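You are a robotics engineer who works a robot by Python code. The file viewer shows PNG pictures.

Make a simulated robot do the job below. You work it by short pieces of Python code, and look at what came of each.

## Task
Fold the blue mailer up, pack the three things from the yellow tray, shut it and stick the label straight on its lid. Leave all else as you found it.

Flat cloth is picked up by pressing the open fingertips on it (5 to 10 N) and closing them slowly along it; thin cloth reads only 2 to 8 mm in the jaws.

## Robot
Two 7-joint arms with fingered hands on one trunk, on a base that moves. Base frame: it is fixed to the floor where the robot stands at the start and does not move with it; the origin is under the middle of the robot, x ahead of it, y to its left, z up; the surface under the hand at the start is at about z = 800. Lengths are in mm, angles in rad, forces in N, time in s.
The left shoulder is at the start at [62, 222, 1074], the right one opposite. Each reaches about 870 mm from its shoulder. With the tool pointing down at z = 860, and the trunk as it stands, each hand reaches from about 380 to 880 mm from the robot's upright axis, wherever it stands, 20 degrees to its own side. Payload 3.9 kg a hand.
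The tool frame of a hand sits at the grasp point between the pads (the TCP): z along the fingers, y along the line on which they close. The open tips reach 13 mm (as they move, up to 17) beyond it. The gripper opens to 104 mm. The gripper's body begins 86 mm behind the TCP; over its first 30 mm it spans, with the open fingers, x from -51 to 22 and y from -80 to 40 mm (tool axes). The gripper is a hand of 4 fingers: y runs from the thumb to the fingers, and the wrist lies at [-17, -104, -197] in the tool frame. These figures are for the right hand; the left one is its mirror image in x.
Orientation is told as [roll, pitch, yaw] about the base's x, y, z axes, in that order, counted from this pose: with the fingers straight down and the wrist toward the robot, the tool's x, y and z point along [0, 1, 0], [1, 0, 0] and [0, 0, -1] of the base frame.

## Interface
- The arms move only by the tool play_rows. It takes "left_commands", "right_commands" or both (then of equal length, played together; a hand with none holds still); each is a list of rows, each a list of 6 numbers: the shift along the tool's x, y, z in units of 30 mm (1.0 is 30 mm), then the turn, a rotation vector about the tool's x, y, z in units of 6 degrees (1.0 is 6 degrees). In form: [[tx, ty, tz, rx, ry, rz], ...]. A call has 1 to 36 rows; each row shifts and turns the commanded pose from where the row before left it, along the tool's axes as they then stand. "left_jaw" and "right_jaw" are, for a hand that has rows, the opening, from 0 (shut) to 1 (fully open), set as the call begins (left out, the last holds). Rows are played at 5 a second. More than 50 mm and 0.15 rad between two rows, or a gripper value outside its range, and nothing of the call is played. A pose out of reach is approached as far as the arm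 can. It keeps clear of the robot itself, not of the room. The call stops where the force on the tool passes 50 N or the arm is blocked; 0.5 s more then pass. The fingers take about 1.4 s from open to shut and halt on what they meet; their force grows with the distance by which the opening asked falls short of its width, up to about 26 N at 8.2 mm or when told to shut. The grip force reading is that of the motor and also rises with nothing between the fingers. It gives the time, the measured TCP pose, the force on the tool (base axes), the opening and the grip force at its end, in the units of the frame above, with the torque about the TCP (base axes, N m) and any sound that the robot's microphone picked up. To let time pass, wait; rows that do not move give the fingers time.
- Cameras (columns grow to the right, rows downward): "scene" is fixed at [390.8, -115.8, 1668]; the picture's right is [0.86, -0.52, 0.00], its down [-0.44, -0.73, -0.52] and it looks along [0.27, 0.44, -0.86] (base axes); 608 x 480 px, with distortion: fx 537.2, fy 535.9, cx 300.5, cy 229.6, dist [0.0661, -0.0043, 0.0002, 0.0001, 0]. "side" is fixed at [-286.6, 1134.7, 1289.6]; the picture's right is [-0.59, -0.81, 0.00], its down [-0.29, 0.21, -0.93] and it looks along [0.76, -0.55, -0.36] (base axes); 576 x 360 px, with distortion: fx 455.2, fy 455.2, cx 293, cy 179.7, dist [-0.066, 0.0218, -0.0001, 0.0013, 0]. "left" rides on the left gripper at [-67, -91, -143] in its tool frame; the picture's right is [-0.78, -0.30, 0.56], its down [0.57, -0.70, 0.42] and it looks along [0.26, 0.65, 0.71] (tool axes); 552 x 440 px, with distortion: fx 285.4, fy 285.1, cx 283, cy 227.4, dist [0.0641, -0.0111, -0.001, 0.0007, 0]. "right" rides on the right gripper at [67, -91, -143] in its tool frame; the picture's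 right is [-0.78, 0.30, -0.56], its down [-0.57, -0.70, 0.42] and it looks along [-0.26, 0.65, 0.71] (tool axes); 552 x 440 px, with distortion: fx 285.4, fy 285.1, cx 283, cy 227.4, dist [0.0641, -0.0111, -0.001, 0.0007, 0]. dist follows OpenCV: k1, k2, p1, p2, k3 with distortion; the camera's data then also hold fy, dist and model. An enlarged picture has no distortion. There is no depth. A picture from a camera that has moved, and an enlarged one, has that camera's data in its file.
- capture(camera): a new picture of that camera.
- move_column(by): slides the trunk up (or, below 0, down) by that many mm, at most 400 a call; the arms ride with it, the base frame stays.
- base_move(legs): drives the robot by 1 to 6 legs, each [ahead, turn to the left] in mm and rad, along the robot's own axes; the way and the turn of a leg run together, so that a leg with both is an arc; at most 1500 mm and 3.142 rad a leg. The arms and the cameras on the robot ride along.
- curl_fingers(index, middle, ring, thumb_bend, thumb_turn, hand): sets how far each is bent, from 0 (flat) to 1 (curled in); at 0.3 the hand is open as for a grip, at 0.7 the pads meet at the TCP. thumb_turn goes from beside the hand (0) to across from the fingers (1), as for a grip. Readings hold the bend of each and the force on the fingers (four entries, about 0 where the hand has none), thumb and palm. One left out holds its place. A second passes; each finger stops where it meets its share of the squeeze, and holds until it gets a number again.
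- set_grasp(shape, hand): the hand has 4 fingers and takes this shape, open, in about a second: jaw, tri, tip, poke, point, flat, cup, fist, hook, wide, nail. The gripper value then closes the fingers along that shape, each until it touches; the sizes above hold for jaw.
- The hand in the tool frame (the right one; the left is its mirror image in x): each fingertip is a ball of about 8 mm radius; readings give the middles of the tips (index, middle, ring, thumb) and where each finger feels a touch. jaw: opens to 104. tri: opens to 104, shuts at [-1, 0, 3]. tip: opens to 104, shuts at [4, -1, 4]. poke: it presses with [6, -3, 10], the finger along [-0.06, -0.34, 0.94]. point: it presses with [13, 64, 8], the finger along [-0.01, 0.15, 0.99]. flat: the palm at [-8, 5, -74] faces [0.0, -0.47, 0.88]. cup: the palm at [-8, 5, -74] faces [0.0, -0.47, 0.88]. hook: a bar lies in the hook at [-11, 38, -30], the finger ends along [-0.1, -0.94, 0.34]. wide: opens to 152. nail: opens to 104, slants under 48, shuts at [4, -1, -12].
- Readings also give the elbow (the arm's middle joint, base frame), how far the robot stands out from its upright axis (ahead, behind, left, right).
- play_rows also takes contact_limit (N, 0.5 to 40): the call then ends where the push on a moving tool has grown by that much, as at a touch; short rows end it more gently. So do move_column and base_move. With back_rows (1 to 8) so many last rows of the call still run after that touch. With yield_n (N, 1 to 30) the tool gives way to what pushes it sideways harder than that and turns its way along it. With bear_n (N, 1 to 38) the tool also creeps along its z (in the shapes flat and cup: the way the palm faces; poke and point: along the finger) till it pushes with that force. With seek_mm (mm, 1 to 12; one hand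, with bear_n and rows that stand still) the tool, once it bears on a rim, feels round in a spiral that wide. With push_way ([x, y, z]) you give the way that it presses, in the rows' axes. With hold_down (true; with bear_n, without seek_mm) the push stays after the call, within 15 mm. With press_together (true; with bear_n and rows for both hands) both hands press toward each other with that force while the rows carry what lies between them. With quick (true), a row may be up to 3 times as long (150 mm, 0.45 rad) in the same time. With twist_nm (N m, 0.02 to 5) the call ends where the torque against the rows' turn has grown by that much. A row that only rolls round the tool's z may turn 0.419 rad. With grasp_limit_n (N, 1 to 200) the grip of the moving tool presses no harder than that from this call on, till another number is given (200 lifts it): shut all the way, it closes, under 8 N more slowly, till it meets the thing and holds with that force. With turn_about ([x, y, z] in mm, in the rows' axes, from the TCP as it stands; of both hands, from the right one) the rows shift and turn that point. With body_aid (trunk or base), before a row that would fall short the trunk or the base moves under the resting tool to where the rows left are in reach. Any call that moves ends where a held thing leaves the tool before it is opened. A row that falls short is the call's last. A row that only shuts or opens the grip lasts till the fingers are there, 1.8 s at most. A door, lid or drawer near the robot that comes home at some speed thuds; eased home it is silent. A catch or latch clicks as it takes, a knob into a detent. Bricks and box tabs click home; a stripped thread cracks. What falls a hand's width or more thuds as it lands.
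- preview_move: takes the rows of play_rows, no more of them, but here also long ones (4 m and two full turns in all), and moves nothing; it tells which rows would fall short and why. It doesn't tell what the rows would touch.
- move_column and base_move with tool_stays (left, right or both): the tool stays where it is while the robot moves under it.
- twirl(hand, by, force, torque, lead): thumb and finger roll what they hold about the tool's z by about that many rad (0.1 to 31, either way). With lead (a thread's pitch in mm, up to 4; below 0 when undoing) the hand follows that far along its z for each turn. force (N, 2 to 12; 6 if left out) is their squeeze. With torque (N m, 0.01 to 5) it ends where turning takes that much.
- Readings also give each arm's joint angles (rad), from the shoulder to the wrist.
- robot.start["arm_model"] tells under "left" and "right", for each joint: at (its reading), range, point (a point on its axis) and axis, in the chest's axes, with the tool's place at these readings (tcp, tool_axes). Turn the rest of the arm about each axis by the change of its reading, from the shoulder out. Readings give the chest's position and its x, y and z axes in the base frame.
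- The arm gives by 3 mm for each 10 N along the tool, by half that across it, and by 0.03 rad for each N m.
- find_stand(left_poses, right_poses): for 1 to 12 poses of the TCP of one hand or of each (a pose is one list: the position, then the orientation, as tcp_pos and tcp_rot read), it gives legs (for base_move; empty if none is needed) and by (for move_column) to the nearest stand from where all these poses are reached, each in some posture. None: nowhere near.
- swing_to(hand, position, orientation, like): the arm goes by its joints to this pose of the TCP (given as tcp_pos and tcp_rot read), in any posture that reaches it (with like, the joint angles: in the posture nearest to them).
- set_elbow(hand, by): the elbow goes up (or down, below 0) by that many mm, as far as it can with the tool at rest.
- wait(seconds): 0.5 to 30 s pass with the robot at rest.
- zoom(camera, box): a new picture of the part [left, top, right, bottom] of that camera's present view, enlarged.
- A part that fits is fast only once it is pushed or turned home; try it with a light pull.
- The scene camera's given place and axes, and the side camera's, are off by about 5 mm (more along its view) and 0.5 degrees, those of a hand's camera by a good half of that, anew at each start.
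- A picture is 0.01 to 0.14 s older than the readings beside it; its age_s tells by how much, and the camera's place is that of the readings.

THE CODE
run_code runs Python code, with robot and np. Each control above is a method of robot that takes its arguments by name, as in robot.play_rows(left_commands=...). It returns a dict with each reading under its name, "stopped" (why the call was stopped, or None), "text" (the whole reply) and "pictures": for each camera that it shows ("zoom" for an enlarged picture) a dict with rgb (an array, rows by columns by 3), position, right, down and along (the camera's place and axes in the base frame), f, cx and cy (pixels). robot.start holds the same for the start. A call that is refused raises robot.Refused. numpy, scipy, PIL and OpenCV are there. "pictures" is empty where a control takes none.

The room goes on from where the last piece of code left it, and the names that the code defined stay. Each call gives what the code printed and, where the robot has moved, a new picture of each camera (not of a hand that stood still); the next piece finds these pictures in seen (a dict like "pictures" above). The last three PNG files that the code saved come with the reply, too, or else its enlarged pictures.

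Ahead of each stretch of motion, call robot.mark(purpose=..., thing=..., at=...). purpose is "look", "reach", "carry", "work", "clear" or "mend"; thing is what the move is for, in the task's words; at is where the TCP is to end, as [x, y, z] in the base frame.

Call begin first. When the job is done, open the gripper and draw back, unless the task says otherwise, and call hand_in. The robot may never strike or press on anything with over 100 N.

Request:
begin()

```text
The code runs in /workdir/runs/start0.
time_s: 0.0
left_tcp_pos: [410.2, 446.9, 1007.7]
left_tcp_rot: [0.0, -0.001, -0.002]
left_wrist_force: [0.3, -0.7, -1.0]
left_moment: [0.0, 0.02, -0.04]
left_grip_width: 103.9
left_finger_force: 0.0
left_shape: jaw
left_bend: [0.3, 0.3, 0.3, 0.3, 0.98]
left_finger forces: [0.1, 0.0, 0.1, 0.0, 0.1, 0.0]
left_fingertips: [[-12.0, 58.3, 3.2], [12.0, 59.3, 4.0], [34.6, 60.4, -0.1], [0.1, -60.3, 1.5]]
left_joint angles: [-0.426, 1.236, 0.923, 2.306, 1.433, -1.529, 0.37]
left_elbow: [15.5, 500.7, 1009.2]
right_tcp_pos: [496.7, 94.0, 1023.5]
right_tcp_rot: [0.0, 0.0, 0.0]
right_wrist_force: [-0.8, 0.1, -0.6]
right_moment: [-0.04, 0.01, 0.0]
right_grip_width: 103.5
right_finger_force: 0.1
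right_shape: jaw
right_bend: [0.3, 0.3, 0.3, 0.3, 0.98]
right_finger forces: [0.0, 0.0, 0.1, 0.2, 0.0, 0.0]
right_fingertips: [[13.0, 59.5, 3.2], [-10.7, 59.5, 4.3], [-35.1, 58.9, 0.4], [-0.2, -60.1, 1.7]]
right_joint angles: [1.852, 0.663, -1.218, 1.637, -1.833, 1.569, -1.778]
right_elbow: [359.1, -262.8, 1202.8]
trunk travel left (down, up): [-525.0, 415.0]
robot x, y, heading: [-1.2, -1.5, 0.002]
stands out: [573.0, 235.0, 568.0, 321.0]
chest position: [0.5, -0.7, 1072.1]
chest axes: [[1.0, 0.0, -0.0001], [0.0, 1.0, -0.0002], [0.0001, 0.0002, 1.0]]
at 0 s; pictures: scene, right, left, side
```

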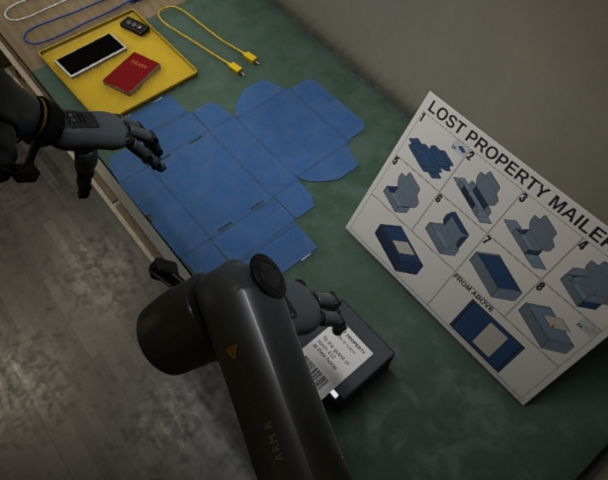

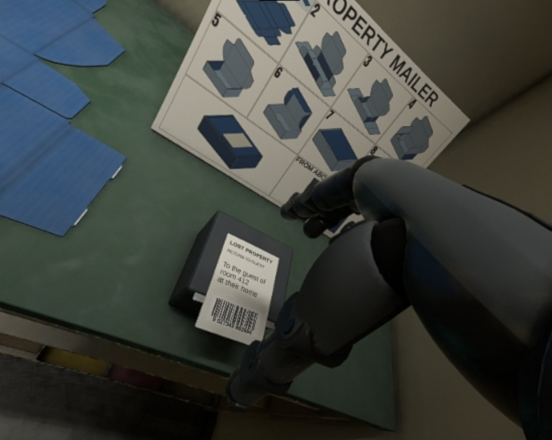

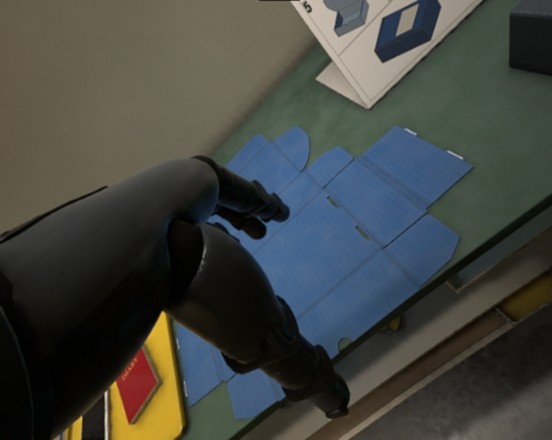

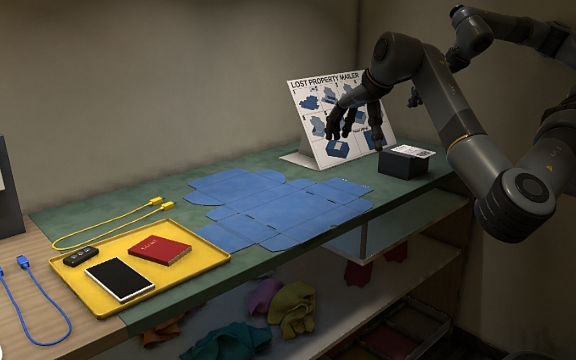

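```python
import cv2, json
from PIL import Image
print(robot.start.keys())
def save(name, rgb): Image.fromarray(np.asarray(rgb).astype(np.uint8)).save(name)
z=robot.zoom(camera='scene', box=[340,80,608,410])
print(z['text'])
save('a.png', z['pictures']['zoom']['rgb'])
z=robot.zoom(camera='scene', box=[90,60,380,290])
save('b.png', z['pictures']['zoom']['rgb'])
print({k:v for k,v in z['pictures']['zoom'].items() if k!='rgb'}, z['pictures']['zoom']['rgb'].shape)
z=robot.zoom(camera='side', box=[160,140,400,280])
save('c.png', z['pictures']['zoom']['rgb'])
print(robot.start['arm_model'])
```

```text
dict_keys(['stopped', 'text', 'time_s', 'left_tcp_pos', 'left_tcp_rot', 'left_wrist_force', 'left_moment', 'left_grip_width', 'left_finger_force', 'left_shape', 'left_bend', 'left_finger forces', 'left_fingertips', 'left_joint angles', 'left_elbow', 'right_tcp_pos', 'right_tcp_rot', 'right_wrist_force', 'right_moment', 'right_grip_width', 'right_finger_force', 'right_shape', 'right_bend', 'right_finger forces', 'right_fingertips', 'right_joint angles', 'right_elbow', 'trunk travel left (down, up)', 'robot x, y, heading', 'stands out', 'chest position', 'chest axes', 'pictures', 'arm_model'])
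1.46 times; it has an f, cx and cy of its own
{'position': array([ 390.8, -115.8, 1668. ]), 'right': array([ 0.8558, -0.5173,  0.    ]), 'down': array([-0.4433, -0.7335, -0.5152]), 'along': array([ 0.2665,  0.4409, -0.8571]), 'f': 1125.0, 'cx': 439.0, 'cy': 353.3, 'age_s': 0.065} (480, 608, 3)
{'left': {'at': [-0.42586, 1.23587, 0.92258, 2.3061, 1.43292, -1.52926, 0.36984], 'range': [[-1.15192, 2.96706], [-0.40143, 2.56563], [-2.56563, 2.56563], [0.03491, 2.51327], [-2.86234, 2.86234], [-2.00713, 2.00713], [-3.00197, 3.00197]], 'point': [[69.9, 153.4, 0.1], [61.4, 222.3, 1.9], [40.1, 302.9, -22.2], [14.8, 501.4, -64.8], [109.5, 489.5, -4.2], [305.5, 463.1, 131.5], [338.6, 463.1, 87.5]], 'axis': [[0.0, -0.9553, -0.2957], [0.9108, 0.1221, -0.3945], [0.2449, -0.9289, 0.2779], [0.5253, -0.1138, -0.8433], [-0.7687, 0.3617, -0.5276], [-0.2894, -0.9322, -0.2175], [-0.6019, 0.0005, 0.7986]], 'slides': [False, False, False, False, False, False, False], 'tcp': [409.9, 446.2, -65.1], 'tool_axes': [[0.0008, 1.0, 0.0], [1.0, -0.0008, 0.0001], [0.0001, 0.0, -1.0]]}, 'right': {'at': [1.85127, 0.6634, -1.21807, 1.63677, -1.83329, 1.56853, -1.77814], 'range': [[-1.15192, 2.96706], [-0.40143, 2.56563], [-2.56563, 2.56563], [0.03491, 2.51327], [-2.86234, 2.86234], [-2.00713, 2.00713], [-3.00197, 3.00197]], 'point': [[69.9, -153.7, 0.1], [89.6, -215.5, 25.1], [167.5, -238.3, 55.7], [356.0, -262.9, 131.3], [401.2, -162.1, 155.5], [391.3, 77.4, 147.7], [424.4, 77.4, 103.8]], 'axis': [[0.0, -0.9554, 0.2954], [0.2769, -0.2838, -0.918], [0.8981, -0.2632, 0.3523], [-0.3779, -0.0523, 0.9244], [0.1652, 0.9786, 0.1229], [-0.7818, 0.2059, -0.5886], [0.6017, 0.001, -0.7988]], 'slides': [False, False, False, False, False, False, False], 'tcp': [495.7, 94.4, -48.8], 'tool_axes': [[-0.0006, 1.0, 0.0007],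 [1.0, 0.0006, -0.0002], [-0.0002, 0.0007, -1.0]]}}
at 0 s; pictures: a.png, b.png, c.png
```

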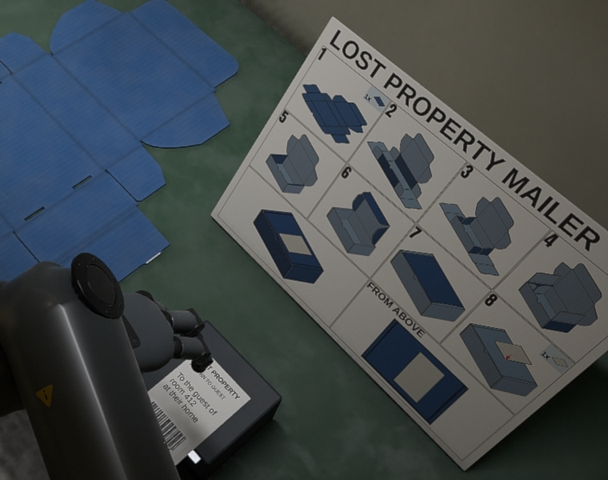

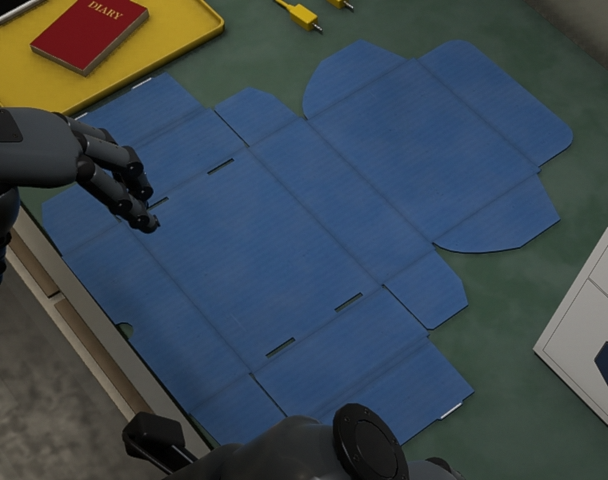

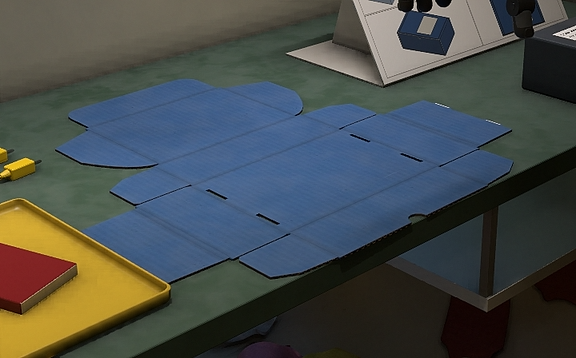

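```python
z=robot.zoom(camera='scene', box=[380,105,510,235]); save('a.png', z['pictures']['zoom']['rgb'])
z=robot.zoom(camera='scene', box=[480,190,608,370]); save('b.png', z['pictures']['zoom']['rgb'])
z=robot.zoom(camera='right', box=[160,0,440,200]); save('c.png', z['pictures']['zoom']['rgb'])
```

```text
at 0 s; pictures: a.png, b.png, c.png
```

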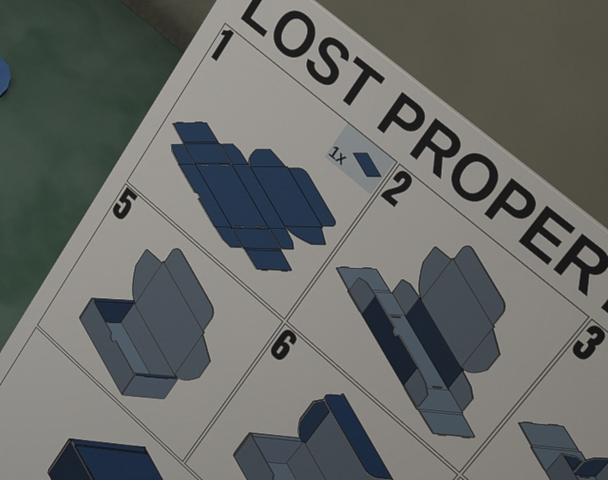

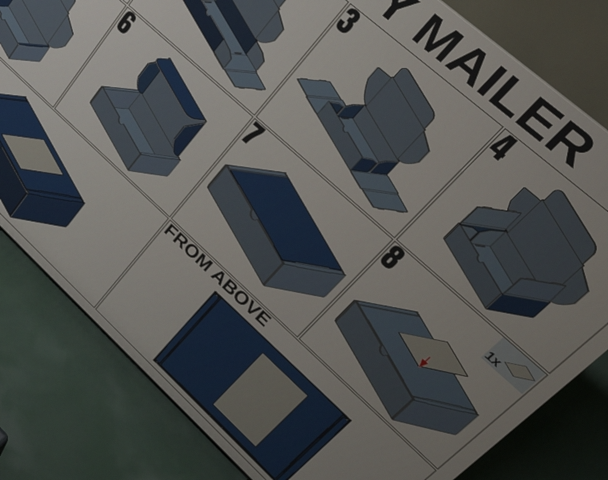

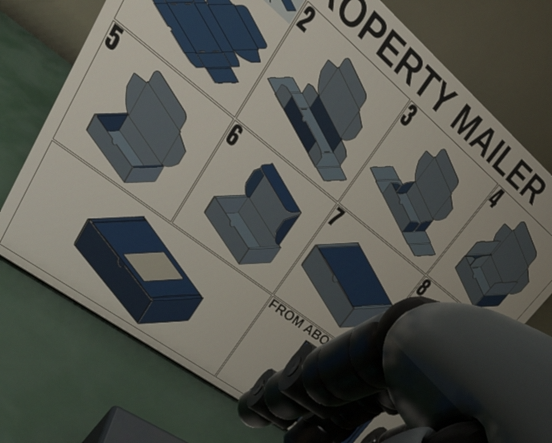

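```python
from scipy.spatial.transform import Rotation as Rot
np.set_printoptions(precision=1, suppress=True)
P0=robot.start['pictures']
print({k:v for k,v in P0['scene'].items() if k!='rgb'})
def camK(p):
    K=np.array([[p['f'],0,p['cx']],[0,p.get('fy',p['f']),p['cy']],[0,0,1.]]); d=np.array(p.get('dist',[0,0,0,0,0]),float)
    R=np.array([p['right'],p['down'],p['along']],float)
    return K,d,R,np.array(p['position'],float)
def proj(p,X):
    K,d,R,c=camK(p); X=np.asarray(X,float); sh=X.shape[:-1]
    Xc=(X.reshape(-1,3)-c)@R.T
    x=Xc[:,0]/Xc[:,2]; y=Xc[:,1]/Xc[:,2]; r2=x*x+y*y
    k=1+d[0]*r2+d[1]*r2**2+d[4]*r2**3
    xd=x*k+2*d[2]*x*y+d[3]*(r2+2*x*x); yd=y*k+d[2]*(r2+2*y*y)+2*d[3]*x*y
    uv=np.stack([K[0,0]*xd+K[0,2],K[1,1]*yd+K[1,2]],-1)
    uv[(Xc[:,2]<=1)|(r2>2.5)]=-1e4
    return uv.reshape(sh+(2,))
def ray(p,uv):
    K,d,R,c=camK(p)
    n=cv2.undistortPoints(np.array(uv,float).reshape(-1,1,2),K,d).reshape(-1,2)
    v=np.c_[n,np.ones(len(n))]@R
    return c, v/np.linalg.norm(v,axis=1,keepdims=True)
def onz(p,uv,z):
    c,v=ray(p,uv); t=(z-c[2])/v[:,2]; r=c+v*t[:,None]
    return r[0] if len(r)==1 else r
def tri(obs):
    A=np.zeros((3,3)); b=np.zeros(3); rs=[]
    for p,uv in obs:
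        c,v=ray(p,uv); v=v[0]; M=np.eye(3)-np.outer(v,v); A+=M; b+=M@c; rs.append((c,M))
    X=np.linalg.solve(A,b)
    return X,[round(float(np.linalg.norm(M@(X-c))),1) for c,M in rs]
def ortho(p,x0,x1,y0,y1,z,s=2.0,grid=50,gain=1.0):
    # up=+x, left=+y
    xs=x1-(np.arange(int((x1-x0)*s))+.5)/s; ys=y1-(np.arange(int((y1-y0)*s))+.5)/s
    X,Y=np.meshgrid(xs,ys,indexing='ij')
    uv=proj(p,np.stack([X,Y,np.full_like(X,z)],-1)).astype(np.float32)
    im=cv2.remap(np.asarray(p['rgb']).astype(np.uint8),uv[...,0],uv[...,1],cv2.INTER_CUBIC)
    im=np.clip(im*gain,0,255).astype(np.uint8)
    if grid:
        ov=im.copy()
        for x in range(int(np.ceil(x0/grid))*grid,int(x1)+1,grid):
            r=int((x1-x)*s); cv2.line(ov,(0,r),(im.shape[1],r),(255,255,255),1)
        for y in range(int(np.ceil(y0/grid))*grid,int(y1)+1,grid):
            c=int((y1-y)*s); cv2.line(ov,(c,0),(c,im.shape[0]),(255,255,255),1)
        im=cv2.addWeighted(im,0.8,ov,0.2,0)
        for x in range(int(np.ceil(x0/grid))*grid,int(x1)+1,grid):
            cv2.putText(im,str(x),(2,int((x1-x)*s)-2),0,0.4,(255,255,0),1)
        for y in range(int(np.ceil(y0/grid))*grid,int(y1)+1,grid):
            cv2.putText(im,str(y),(int((y1-y)*s)+2,12),0,0.4,(255,255,0),1)
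    return im
save('a.png',ortho(P0['scene'],380,1000,-50,950,800,1.3,gain=1.5))
save('b.png',ortho(P0['side'],380,1000,-50,950,800,1.3,gain=1.3))
zb=robot.zoom(camera='scene', box=[340,80,608,410])['pictures']['zoom']
src=np.float32([[333,17],[211,216],[465,470],[700,290]])
H=cv2.getPerspectiveTransform(src,np.float32([[0,0],[0,900],[1200,900],[1200,0]]))
save('c.png',np.clip(cv2.warpPerspective(zb['rgb'].astype(np.uint8),H,(1200,900),flags=cv2.INTER_CUBIC)*1.7,0,255))
```

```text
{'position': array([ 390.8, -115.8, 1668. ]), 'right': array([ 0.9, -0.5,  0. ]), 'down': array([-0.4, -0.7, -0.5]), 'along': array([ 0.3,  0.4, -0.9]), 'f': 537.2, 'cx': 300.5, 'cy': 229.6, 'fy': 535.9, 'dist': array([ 0.1, -0. ,  0. ,  0. ,  0. ]), 'model': 'radial', 'age_s': 0.065}
at 0 s; pictures: a.png, b.png, c.png
```

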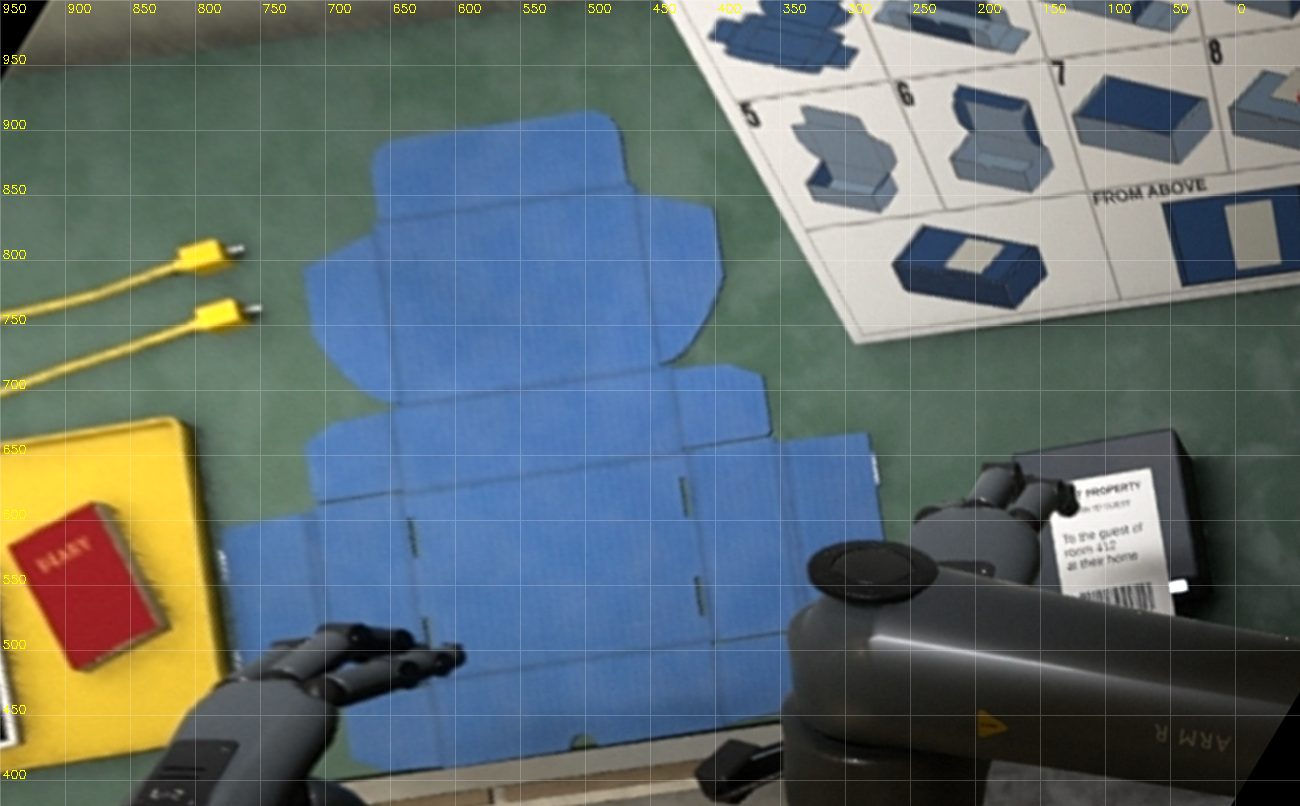

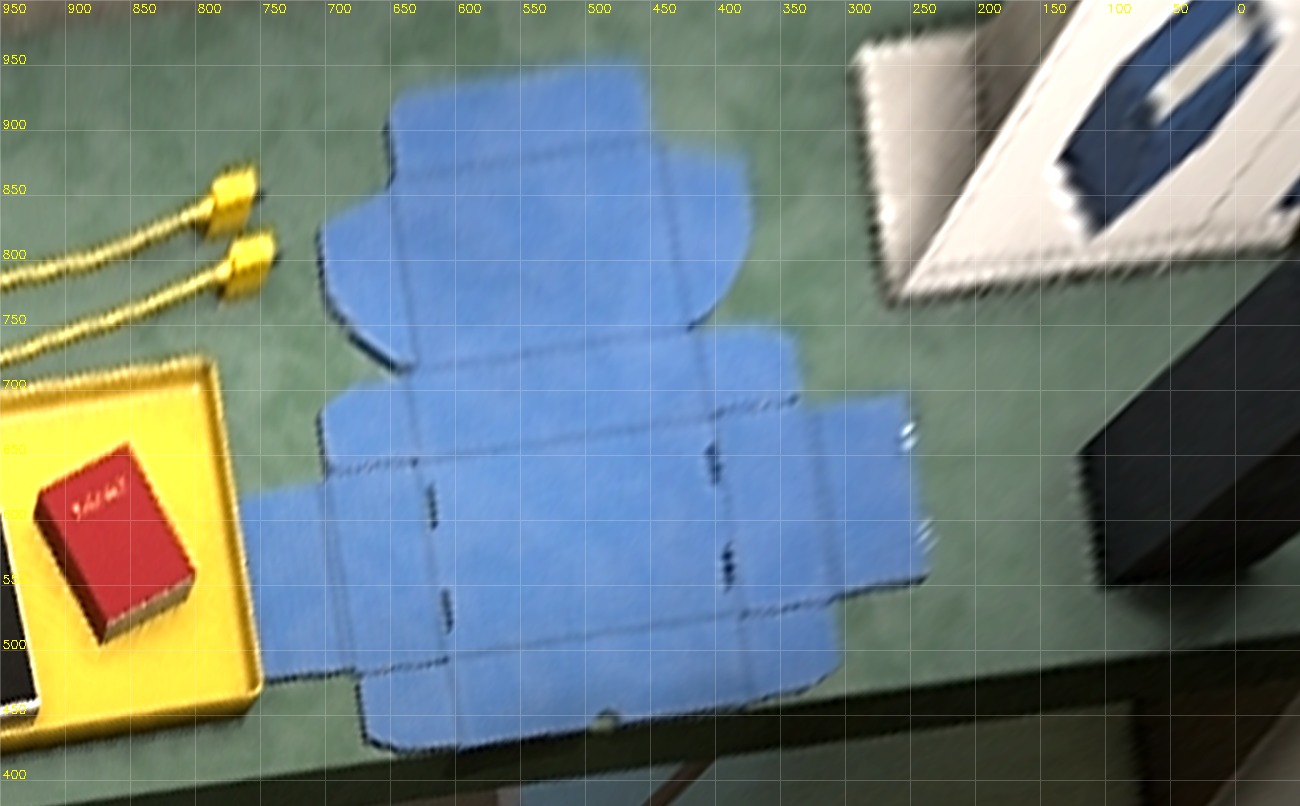

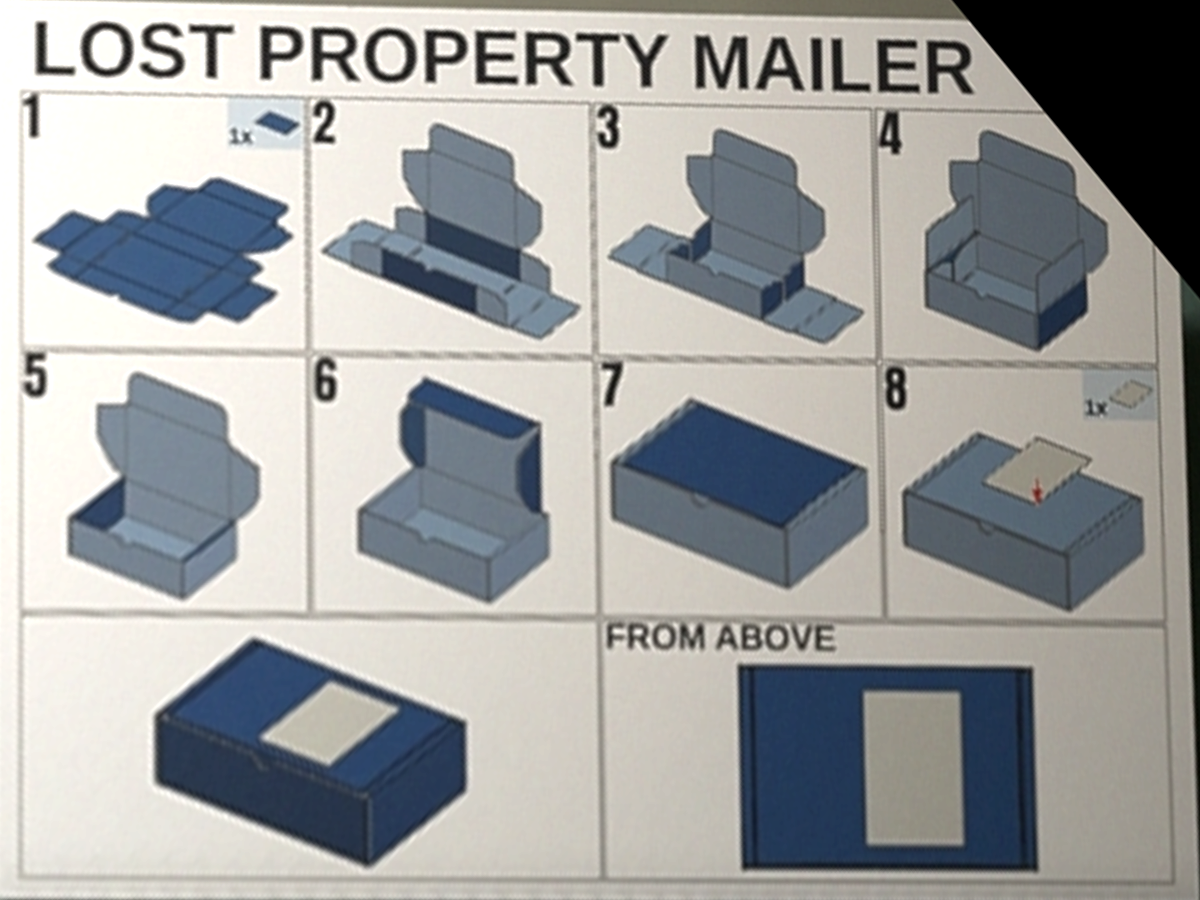

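```python
np.set_printoptions(precision=3, suppress=True)
Z={}
Z['sc']=robot.zoom(camera='scene', box=[90,60,380,290])['pictures']['zoom']
Z['sd']=robot.zoom(camera='side', box=[160,140,400,280])['pictures']['zoom']
Z['l']=robot.zoom(camera='left', box=[260,100,500,340])['pictures']['zoom']
Z['r']=robot.zoom(camera='right', box=[0,0,300,360])['pictures']['zoom']
save('a.png',Z['l']['rgb']);save('b.png',Z['r']['rgb'])
# slots
for a,b in [((349,302),(362,139)),((281,348),(411,157)),((220,166),(216,194)),((123,330),(418,217)),((473,394),(420,100))]:
    print(tri([(Z['sc'],a),(Z['sd'],b)]))
```

```text
(array([616.628, 416.423, 809.49 ]), [1.3, 1.3])
(array([541.689, 405.196, 809.86 ]), [2.4, 2.4])
(array([587.039, 627.451, 808.462]), [3.5, 3.5])
(array([427.522, 495.05 , 809.666]), [1.2, 1.2])
(array([666.737, 279.474, 809.589]), [6.0, 6.0])
at 0 s; pictures: a.png, b.png
```

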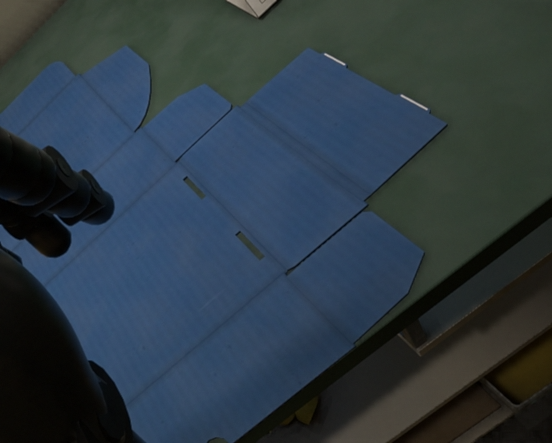

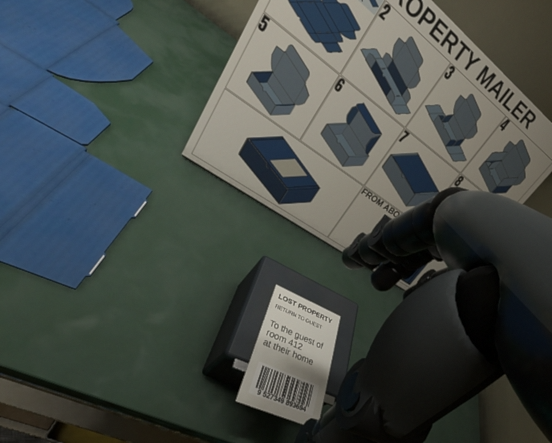

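```python
print(tri([(Z['l'],(309,49)),(Z['r'],(152,188))]))
print(tri([(Z['l'],(447,125)),(Z['r'],(78,287))]))
print(tri([(Z['l'],(335,60)),(Z['r'],(140,209))]))
print(tri([(Z['l'],(415,103)),(Z['r'],(96,265))]))
print(tri([(Z['l'],(128,45)),(Z['r'],(153,63))]))
print(tri([(Z['l'],(194,187)),(Z['sc'],(349,302))]))
print(tri([(Z['l'],(249,245)),(Z['sc'],(281,348))]))
print(tri([(Z['l'],(249,245)),(Z['sd'],(411,157))]))
save('a.png',ortho(P0['left'],380,1000,200,850,803,1.6,gain=1.8))
save('b.png',ortho(P0['right'],380,1000,-100,550,803,1.6,gain=1.8))
save('c.png',ortho(Z['sc'],380,1000,200,850,803,1.6,gain=1.8))
```

```text
(array([665.449, 275.788, 803.105]), [2.8, 2.8])
(array([533.806, 254.151, 798.433]), [2.1, 2.1])
(array([636.953, 268.802, 801.819]), [1.0, 1.0])
(array([559.184, 257.008, 802.264]), [1.1, 1.1])
(array([835.427, 393.41 , 803.965]), [0.6, 0.6])
(array([615.589, 416.914, 803.383]), [2.3, 2.3])
(array([539.234, 405.699, 802.416]), [2.5, 2.5])
(array([537.153, 406.318, 810.03 ]), [5.0, 5.0])
at 0 s; pictures: a.png, b.png, c.png
```

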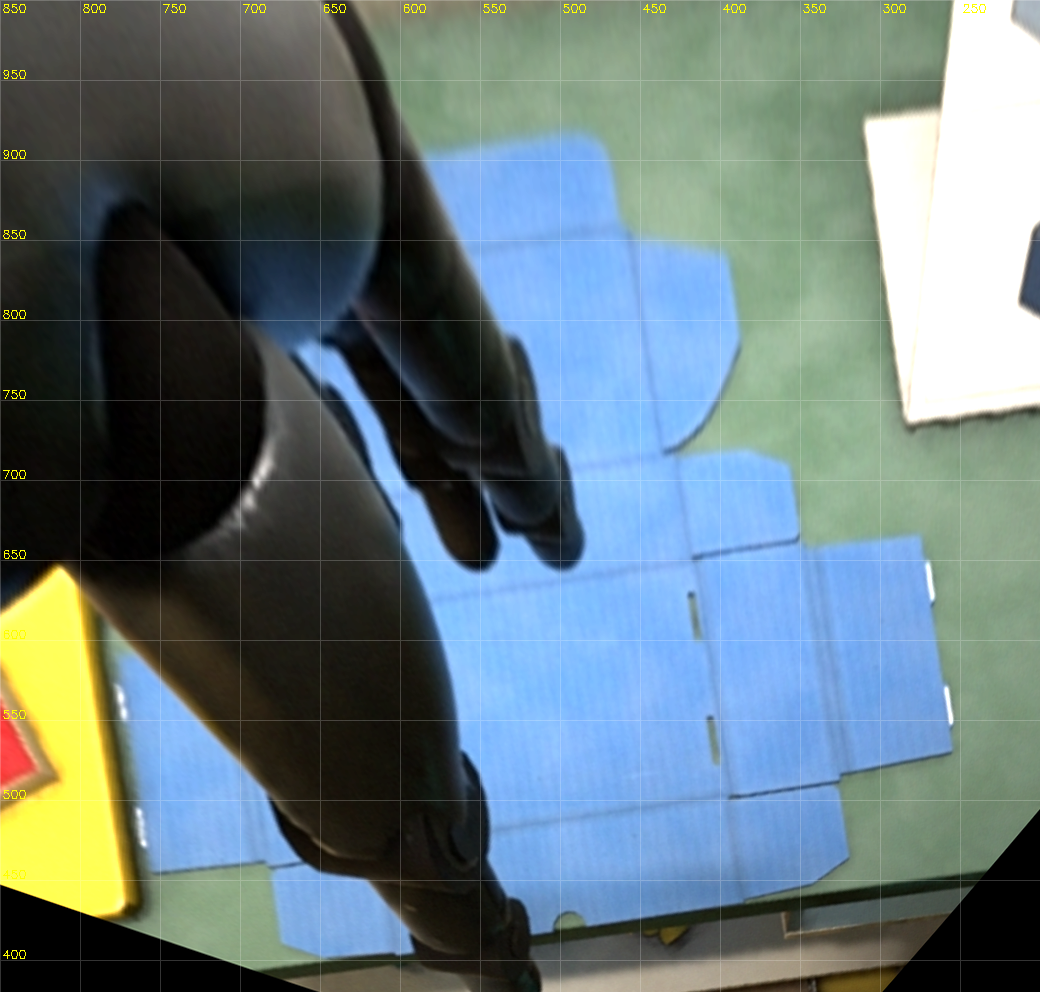

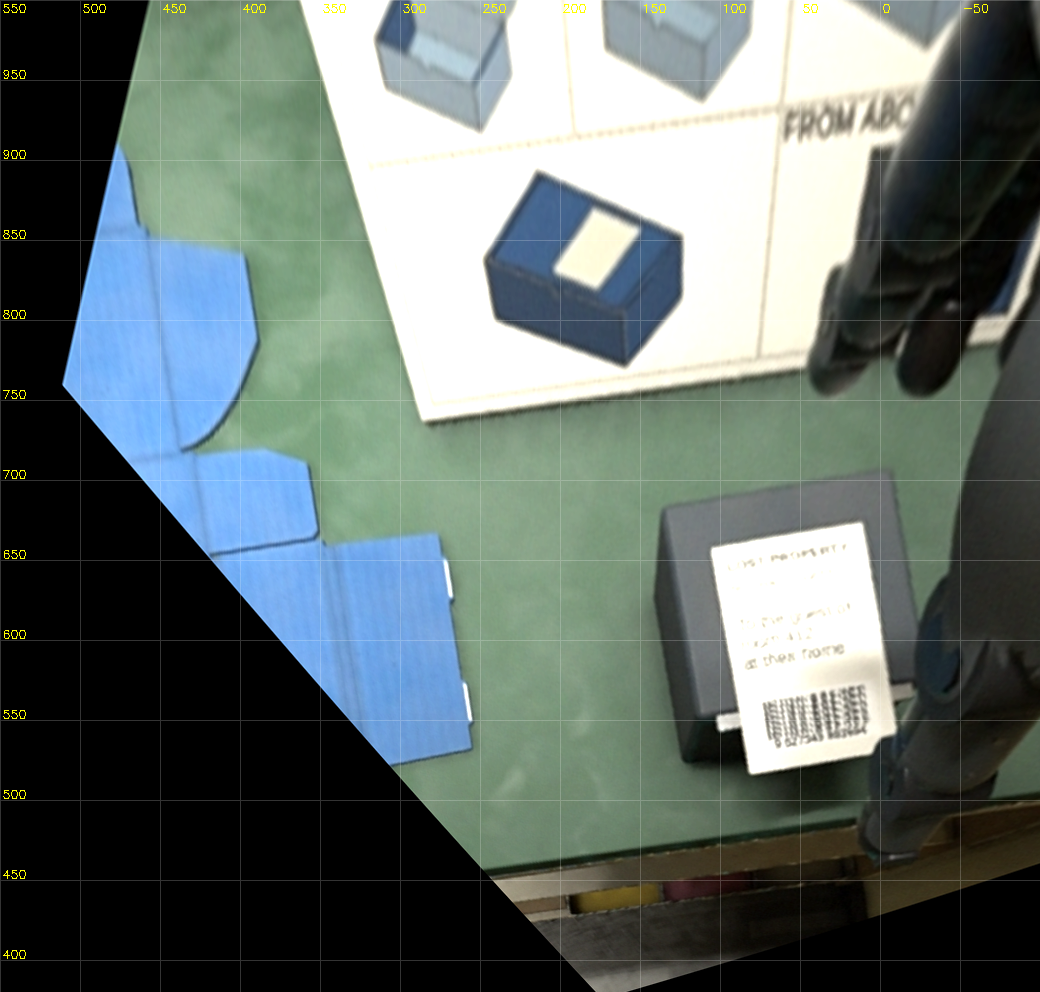

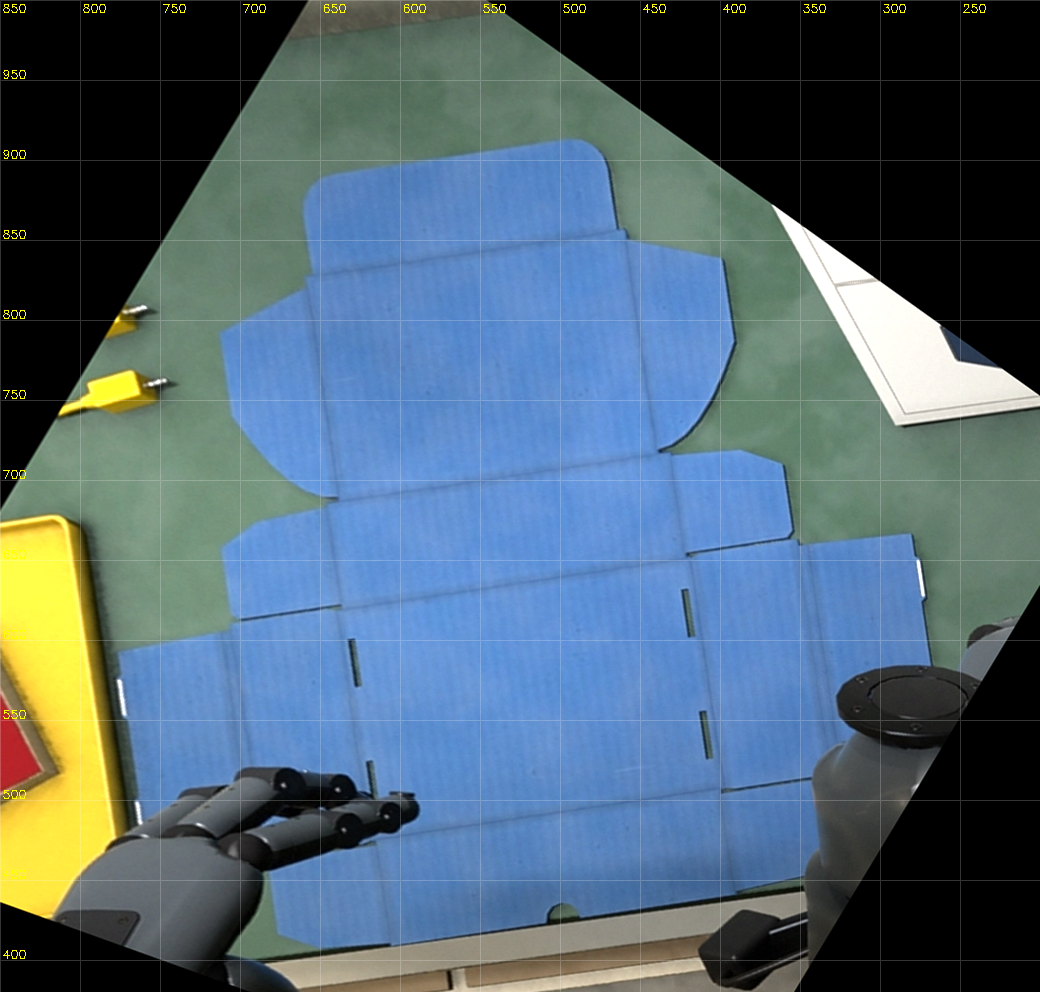

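```python
z=robot.zoom(camera='side', box=[180,160,276,220]); save('a.png', cv2.resize(z['pictures']['zoom']['rgb'],None,fx=1.7,fy=1.7,interpolation=cv2.INTER_CUBIC))
z=robot.zoom(camera='side', box=[200,200,310,268]); save('b.png', cv2.resize(z['pictures']['zoom']['rgb'],None,fx=1.7,fy=1.7,interpolation=cv2.INTER_CUBIC))
z=robot.zoom(camera='side', box=[285,170,385,232]); save('c.png', cv2.resize(z['pictures']['zoom']['rgb'],None,fx=1.7,fy=1.7,interpolation=cv2.INTER_CUBIC))
```

```text
at 0 s; pictures: a.png, b.png, c.png
```

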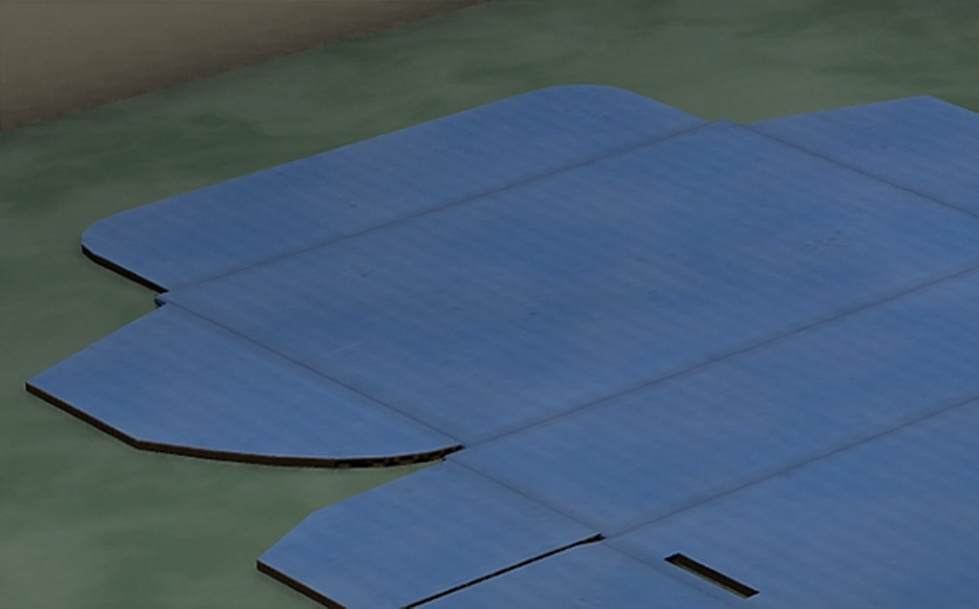

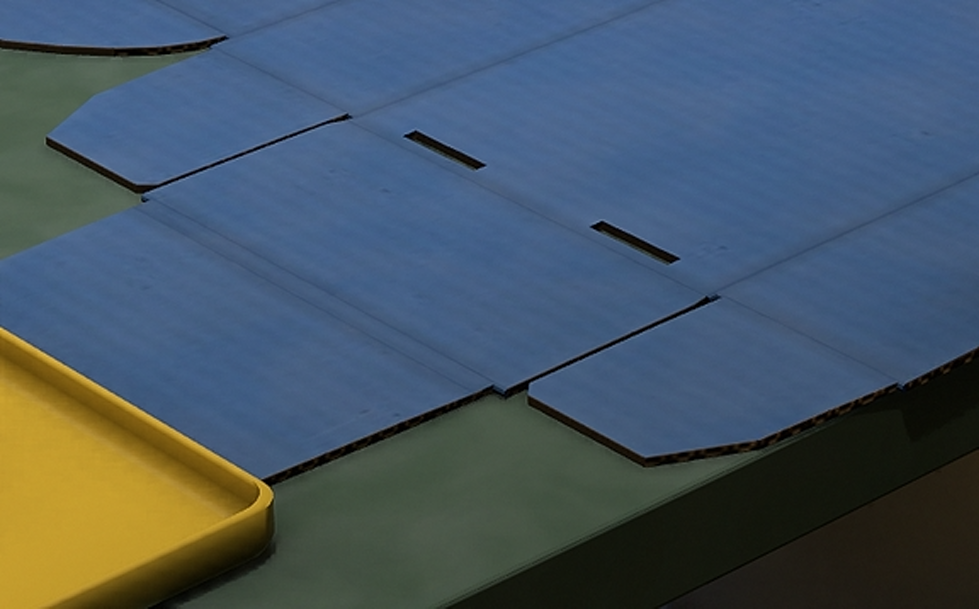

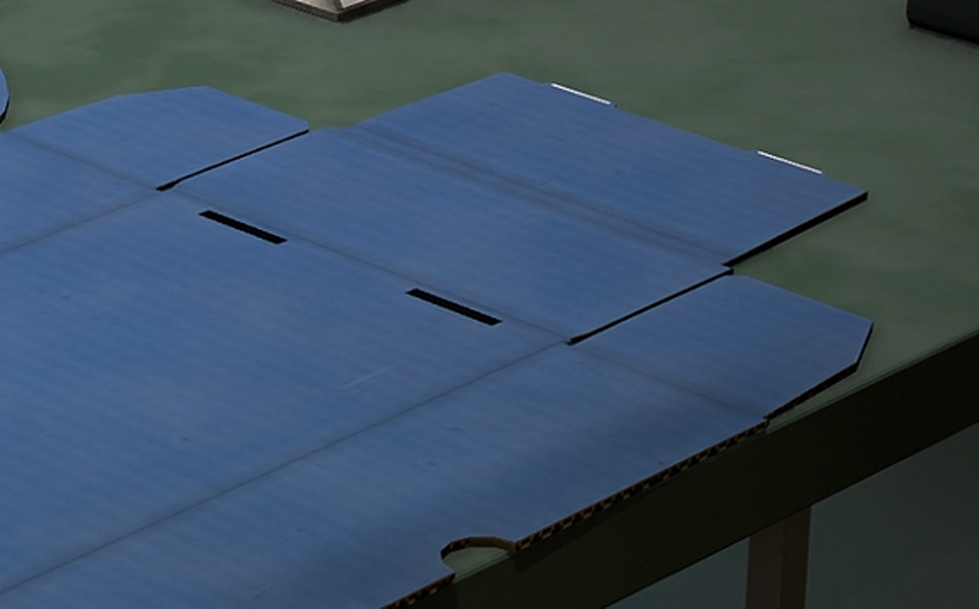

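```python
class Fr:
    def __init__(s,x,y,th): s.o=np.array([x,y,0.]); s.th=th; s.R=Rot.from_euler('z',th).as_matrix()
    def w(s,p): return np.asarray(p,float)@s.R.T+s.o
    def l(s,p): return (np.asarray(p,float)-s.o)@s.R
    def v(s,p): return np.asarray(p,float)@s.R.T
def orthoF(p,F,x0,x1,y0,y1,z,s=2.0,grid=20,gain=1.6):
    xs=x1-(np.arange(int((x1-x0)*s))+.5)/s; ys=y1-(np.arange(int((y1-y0)*s))+.5)/s
    X,Y=np.meshgrid(xs,ys,indexing='ij')
    W=F.w(np.stack([X,Y,np.full_like(X,z)],-1))
    ps=p if isinstance(p,list) else [p]
    im=np.zeros(X.shape+(3,),np.uint8)
    for q in ps:
        uv=proj(q,W).astype(np.float32); h,w=q['rgb'].shape[:2]
        m=(uv[...,0]>1)&(uv[...,0]<w-2)&(uv[...,1]>1)&(uv[...,1]<h-2)
        t=cv2.remap(np.asarray(q['rgb']).astype(np.uint8),uv[...,0],uv[...,1],cv2.INTER_CUBIC); im[m]=t[m]
    im=np.clip(im*gain,0,255).astype(np.uint8)
    if grid:
        ov=im.copy()
        for x in range(int(np.ceil(x0/grid))*grid,int(x1)+1,grid):
            r=int((x1-x)*s); cv2.line(ov,(0,r),(im.shape[1],r),(255,255,255),1)
        for y in range(int(np.ceil(y0/grid))*grid,int(y1)+1,grid):
            c=int((y1-y)*s); cv2.line(ov,(c,0),(c,im.shape[0]),(255,255,255),1)
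        im=cv2.addWeighted(im,0.87,ov,0.13,0)
        for x in range(int(np.ceil(x0/grid))*grid,int(x1)+1,grid):
            cv2.putText(im,str(x),(2,int((x1-x)*s)+4),0,0.35,(255,255,0),1)
        for y in range(int(np.ceil(y0/grid))*grid,int(y1)+1,grid):
            cv2.putText(im,str(y),(int((y1-y)*s)-10,12),0,0.35,(255,255,0),1)
    return im
def zoom(cam,box): return robot.zoom(camera=cam,box=[int(b) for b in box])['pictures']['zoom']
tiles=[zoom('scene',[x,y,x+130,y+103]) for x in (90,180,270) for y in (60,140,200)]
B0=Fr(563,518,0.138)
save('a.png',orthoF(tiles,B0,-160,360,-280,280,803,2.2))
lt=[zoom('left',[x,y,x+160,y+128]) for x in (160,250,340) for y in (100,200,300)]
save('b.png',orthoF(lt,B0,-160,360,-280,280,803,2.2,gain=1.9))
tt=[zoom('scene',[20,0,220,130])]
save('c.png',orthoF(tt,B0,-160,260,220,640,805,2.2))
```

```text
at 0 s; pictures: a.png, b.png, c.png
```

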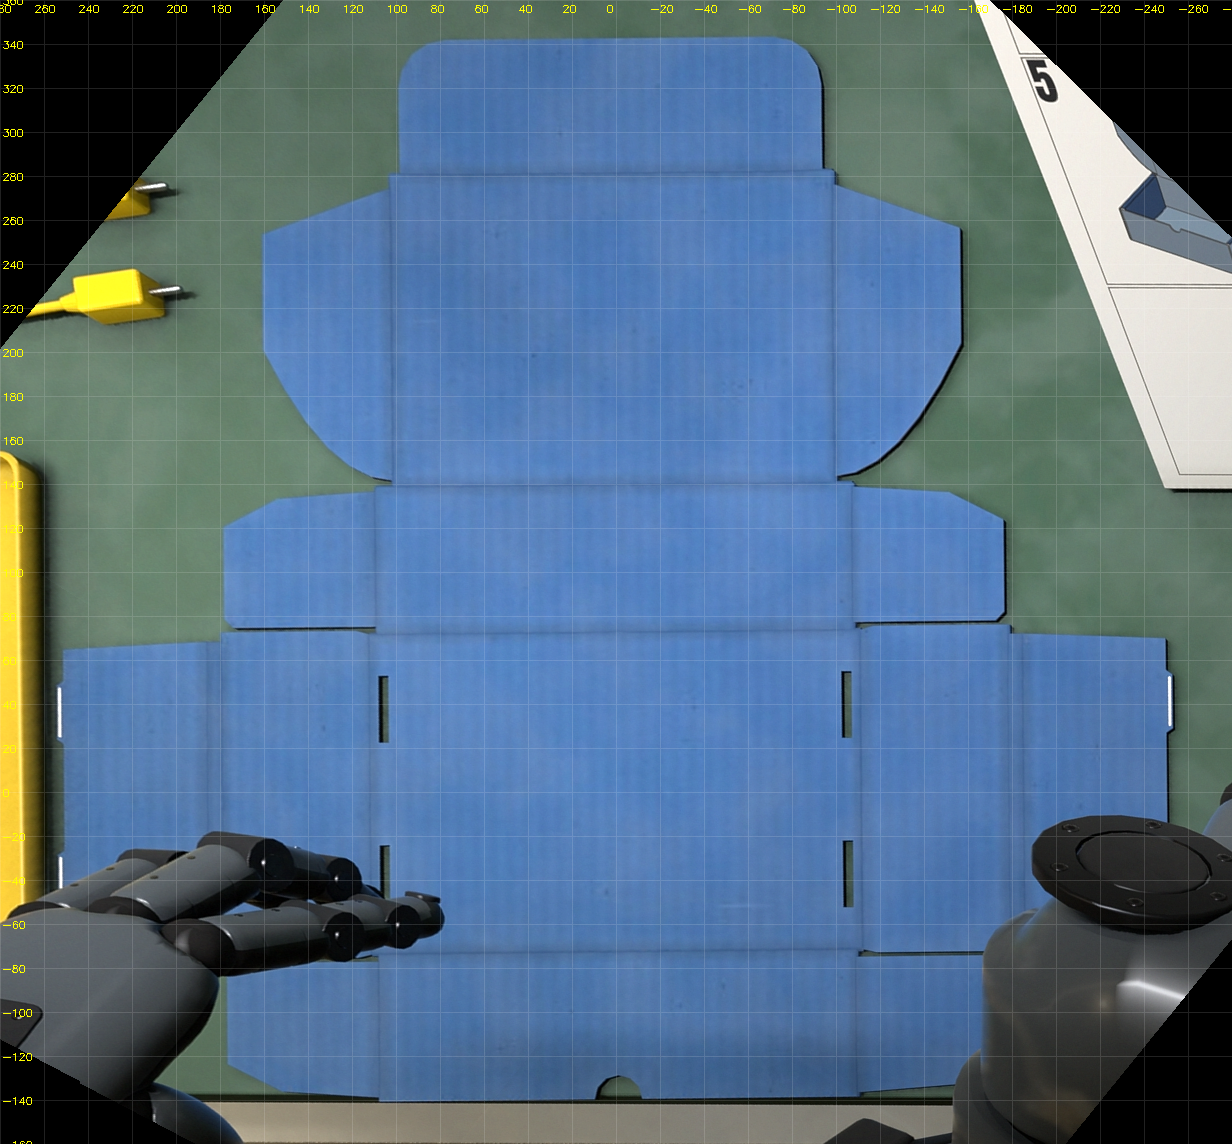

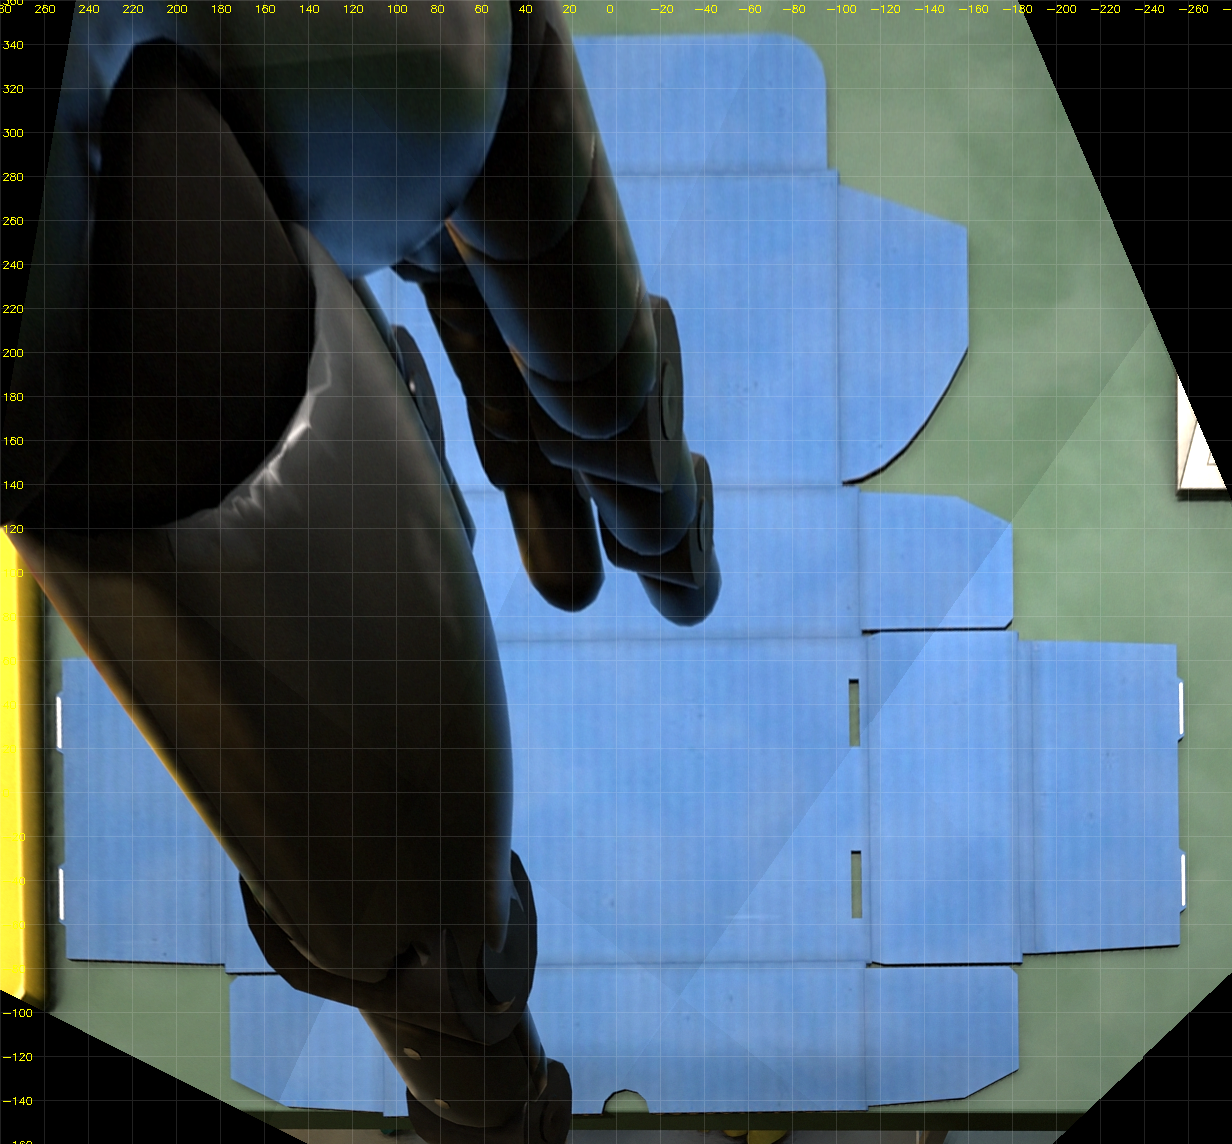

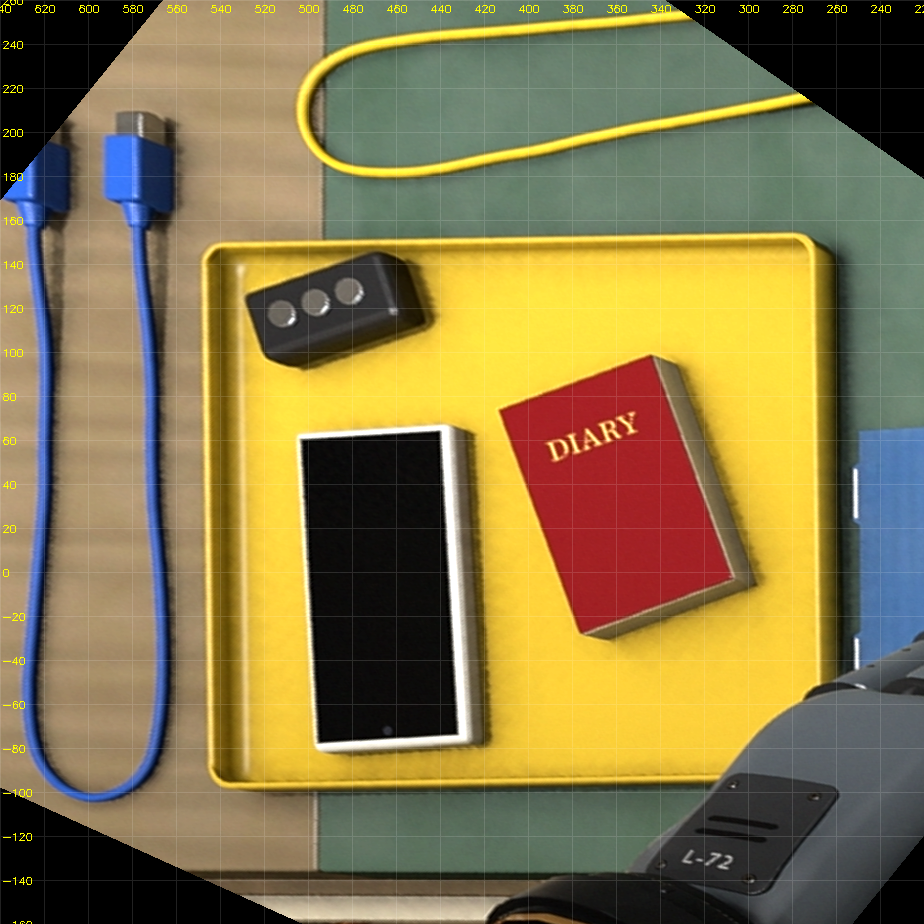

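```python
def up(im,f=1.6,g=1.0): return np.clip(cv2.resize(np.asarray(im).astype(np.uint8),None,fx=f,fy=f,interpolation=cv2.INTER_CUBIC)*float(g),0,255)
def gam(im,g=0.6): return (255*(np.asarray(im)/255.)**g)
save('a.png',gam(up(zoom('scene',[70,110,171,200])['rgb'])))
save('b.png',gam(up(zoom('side',[315,75,435,185])['rgb'])))
save('c.png',gam(up(zoom('right',[200,160,380,420])['rgb'],2)))
```

```text
at 0 s; pictures: a.png, b.png, c.png
```

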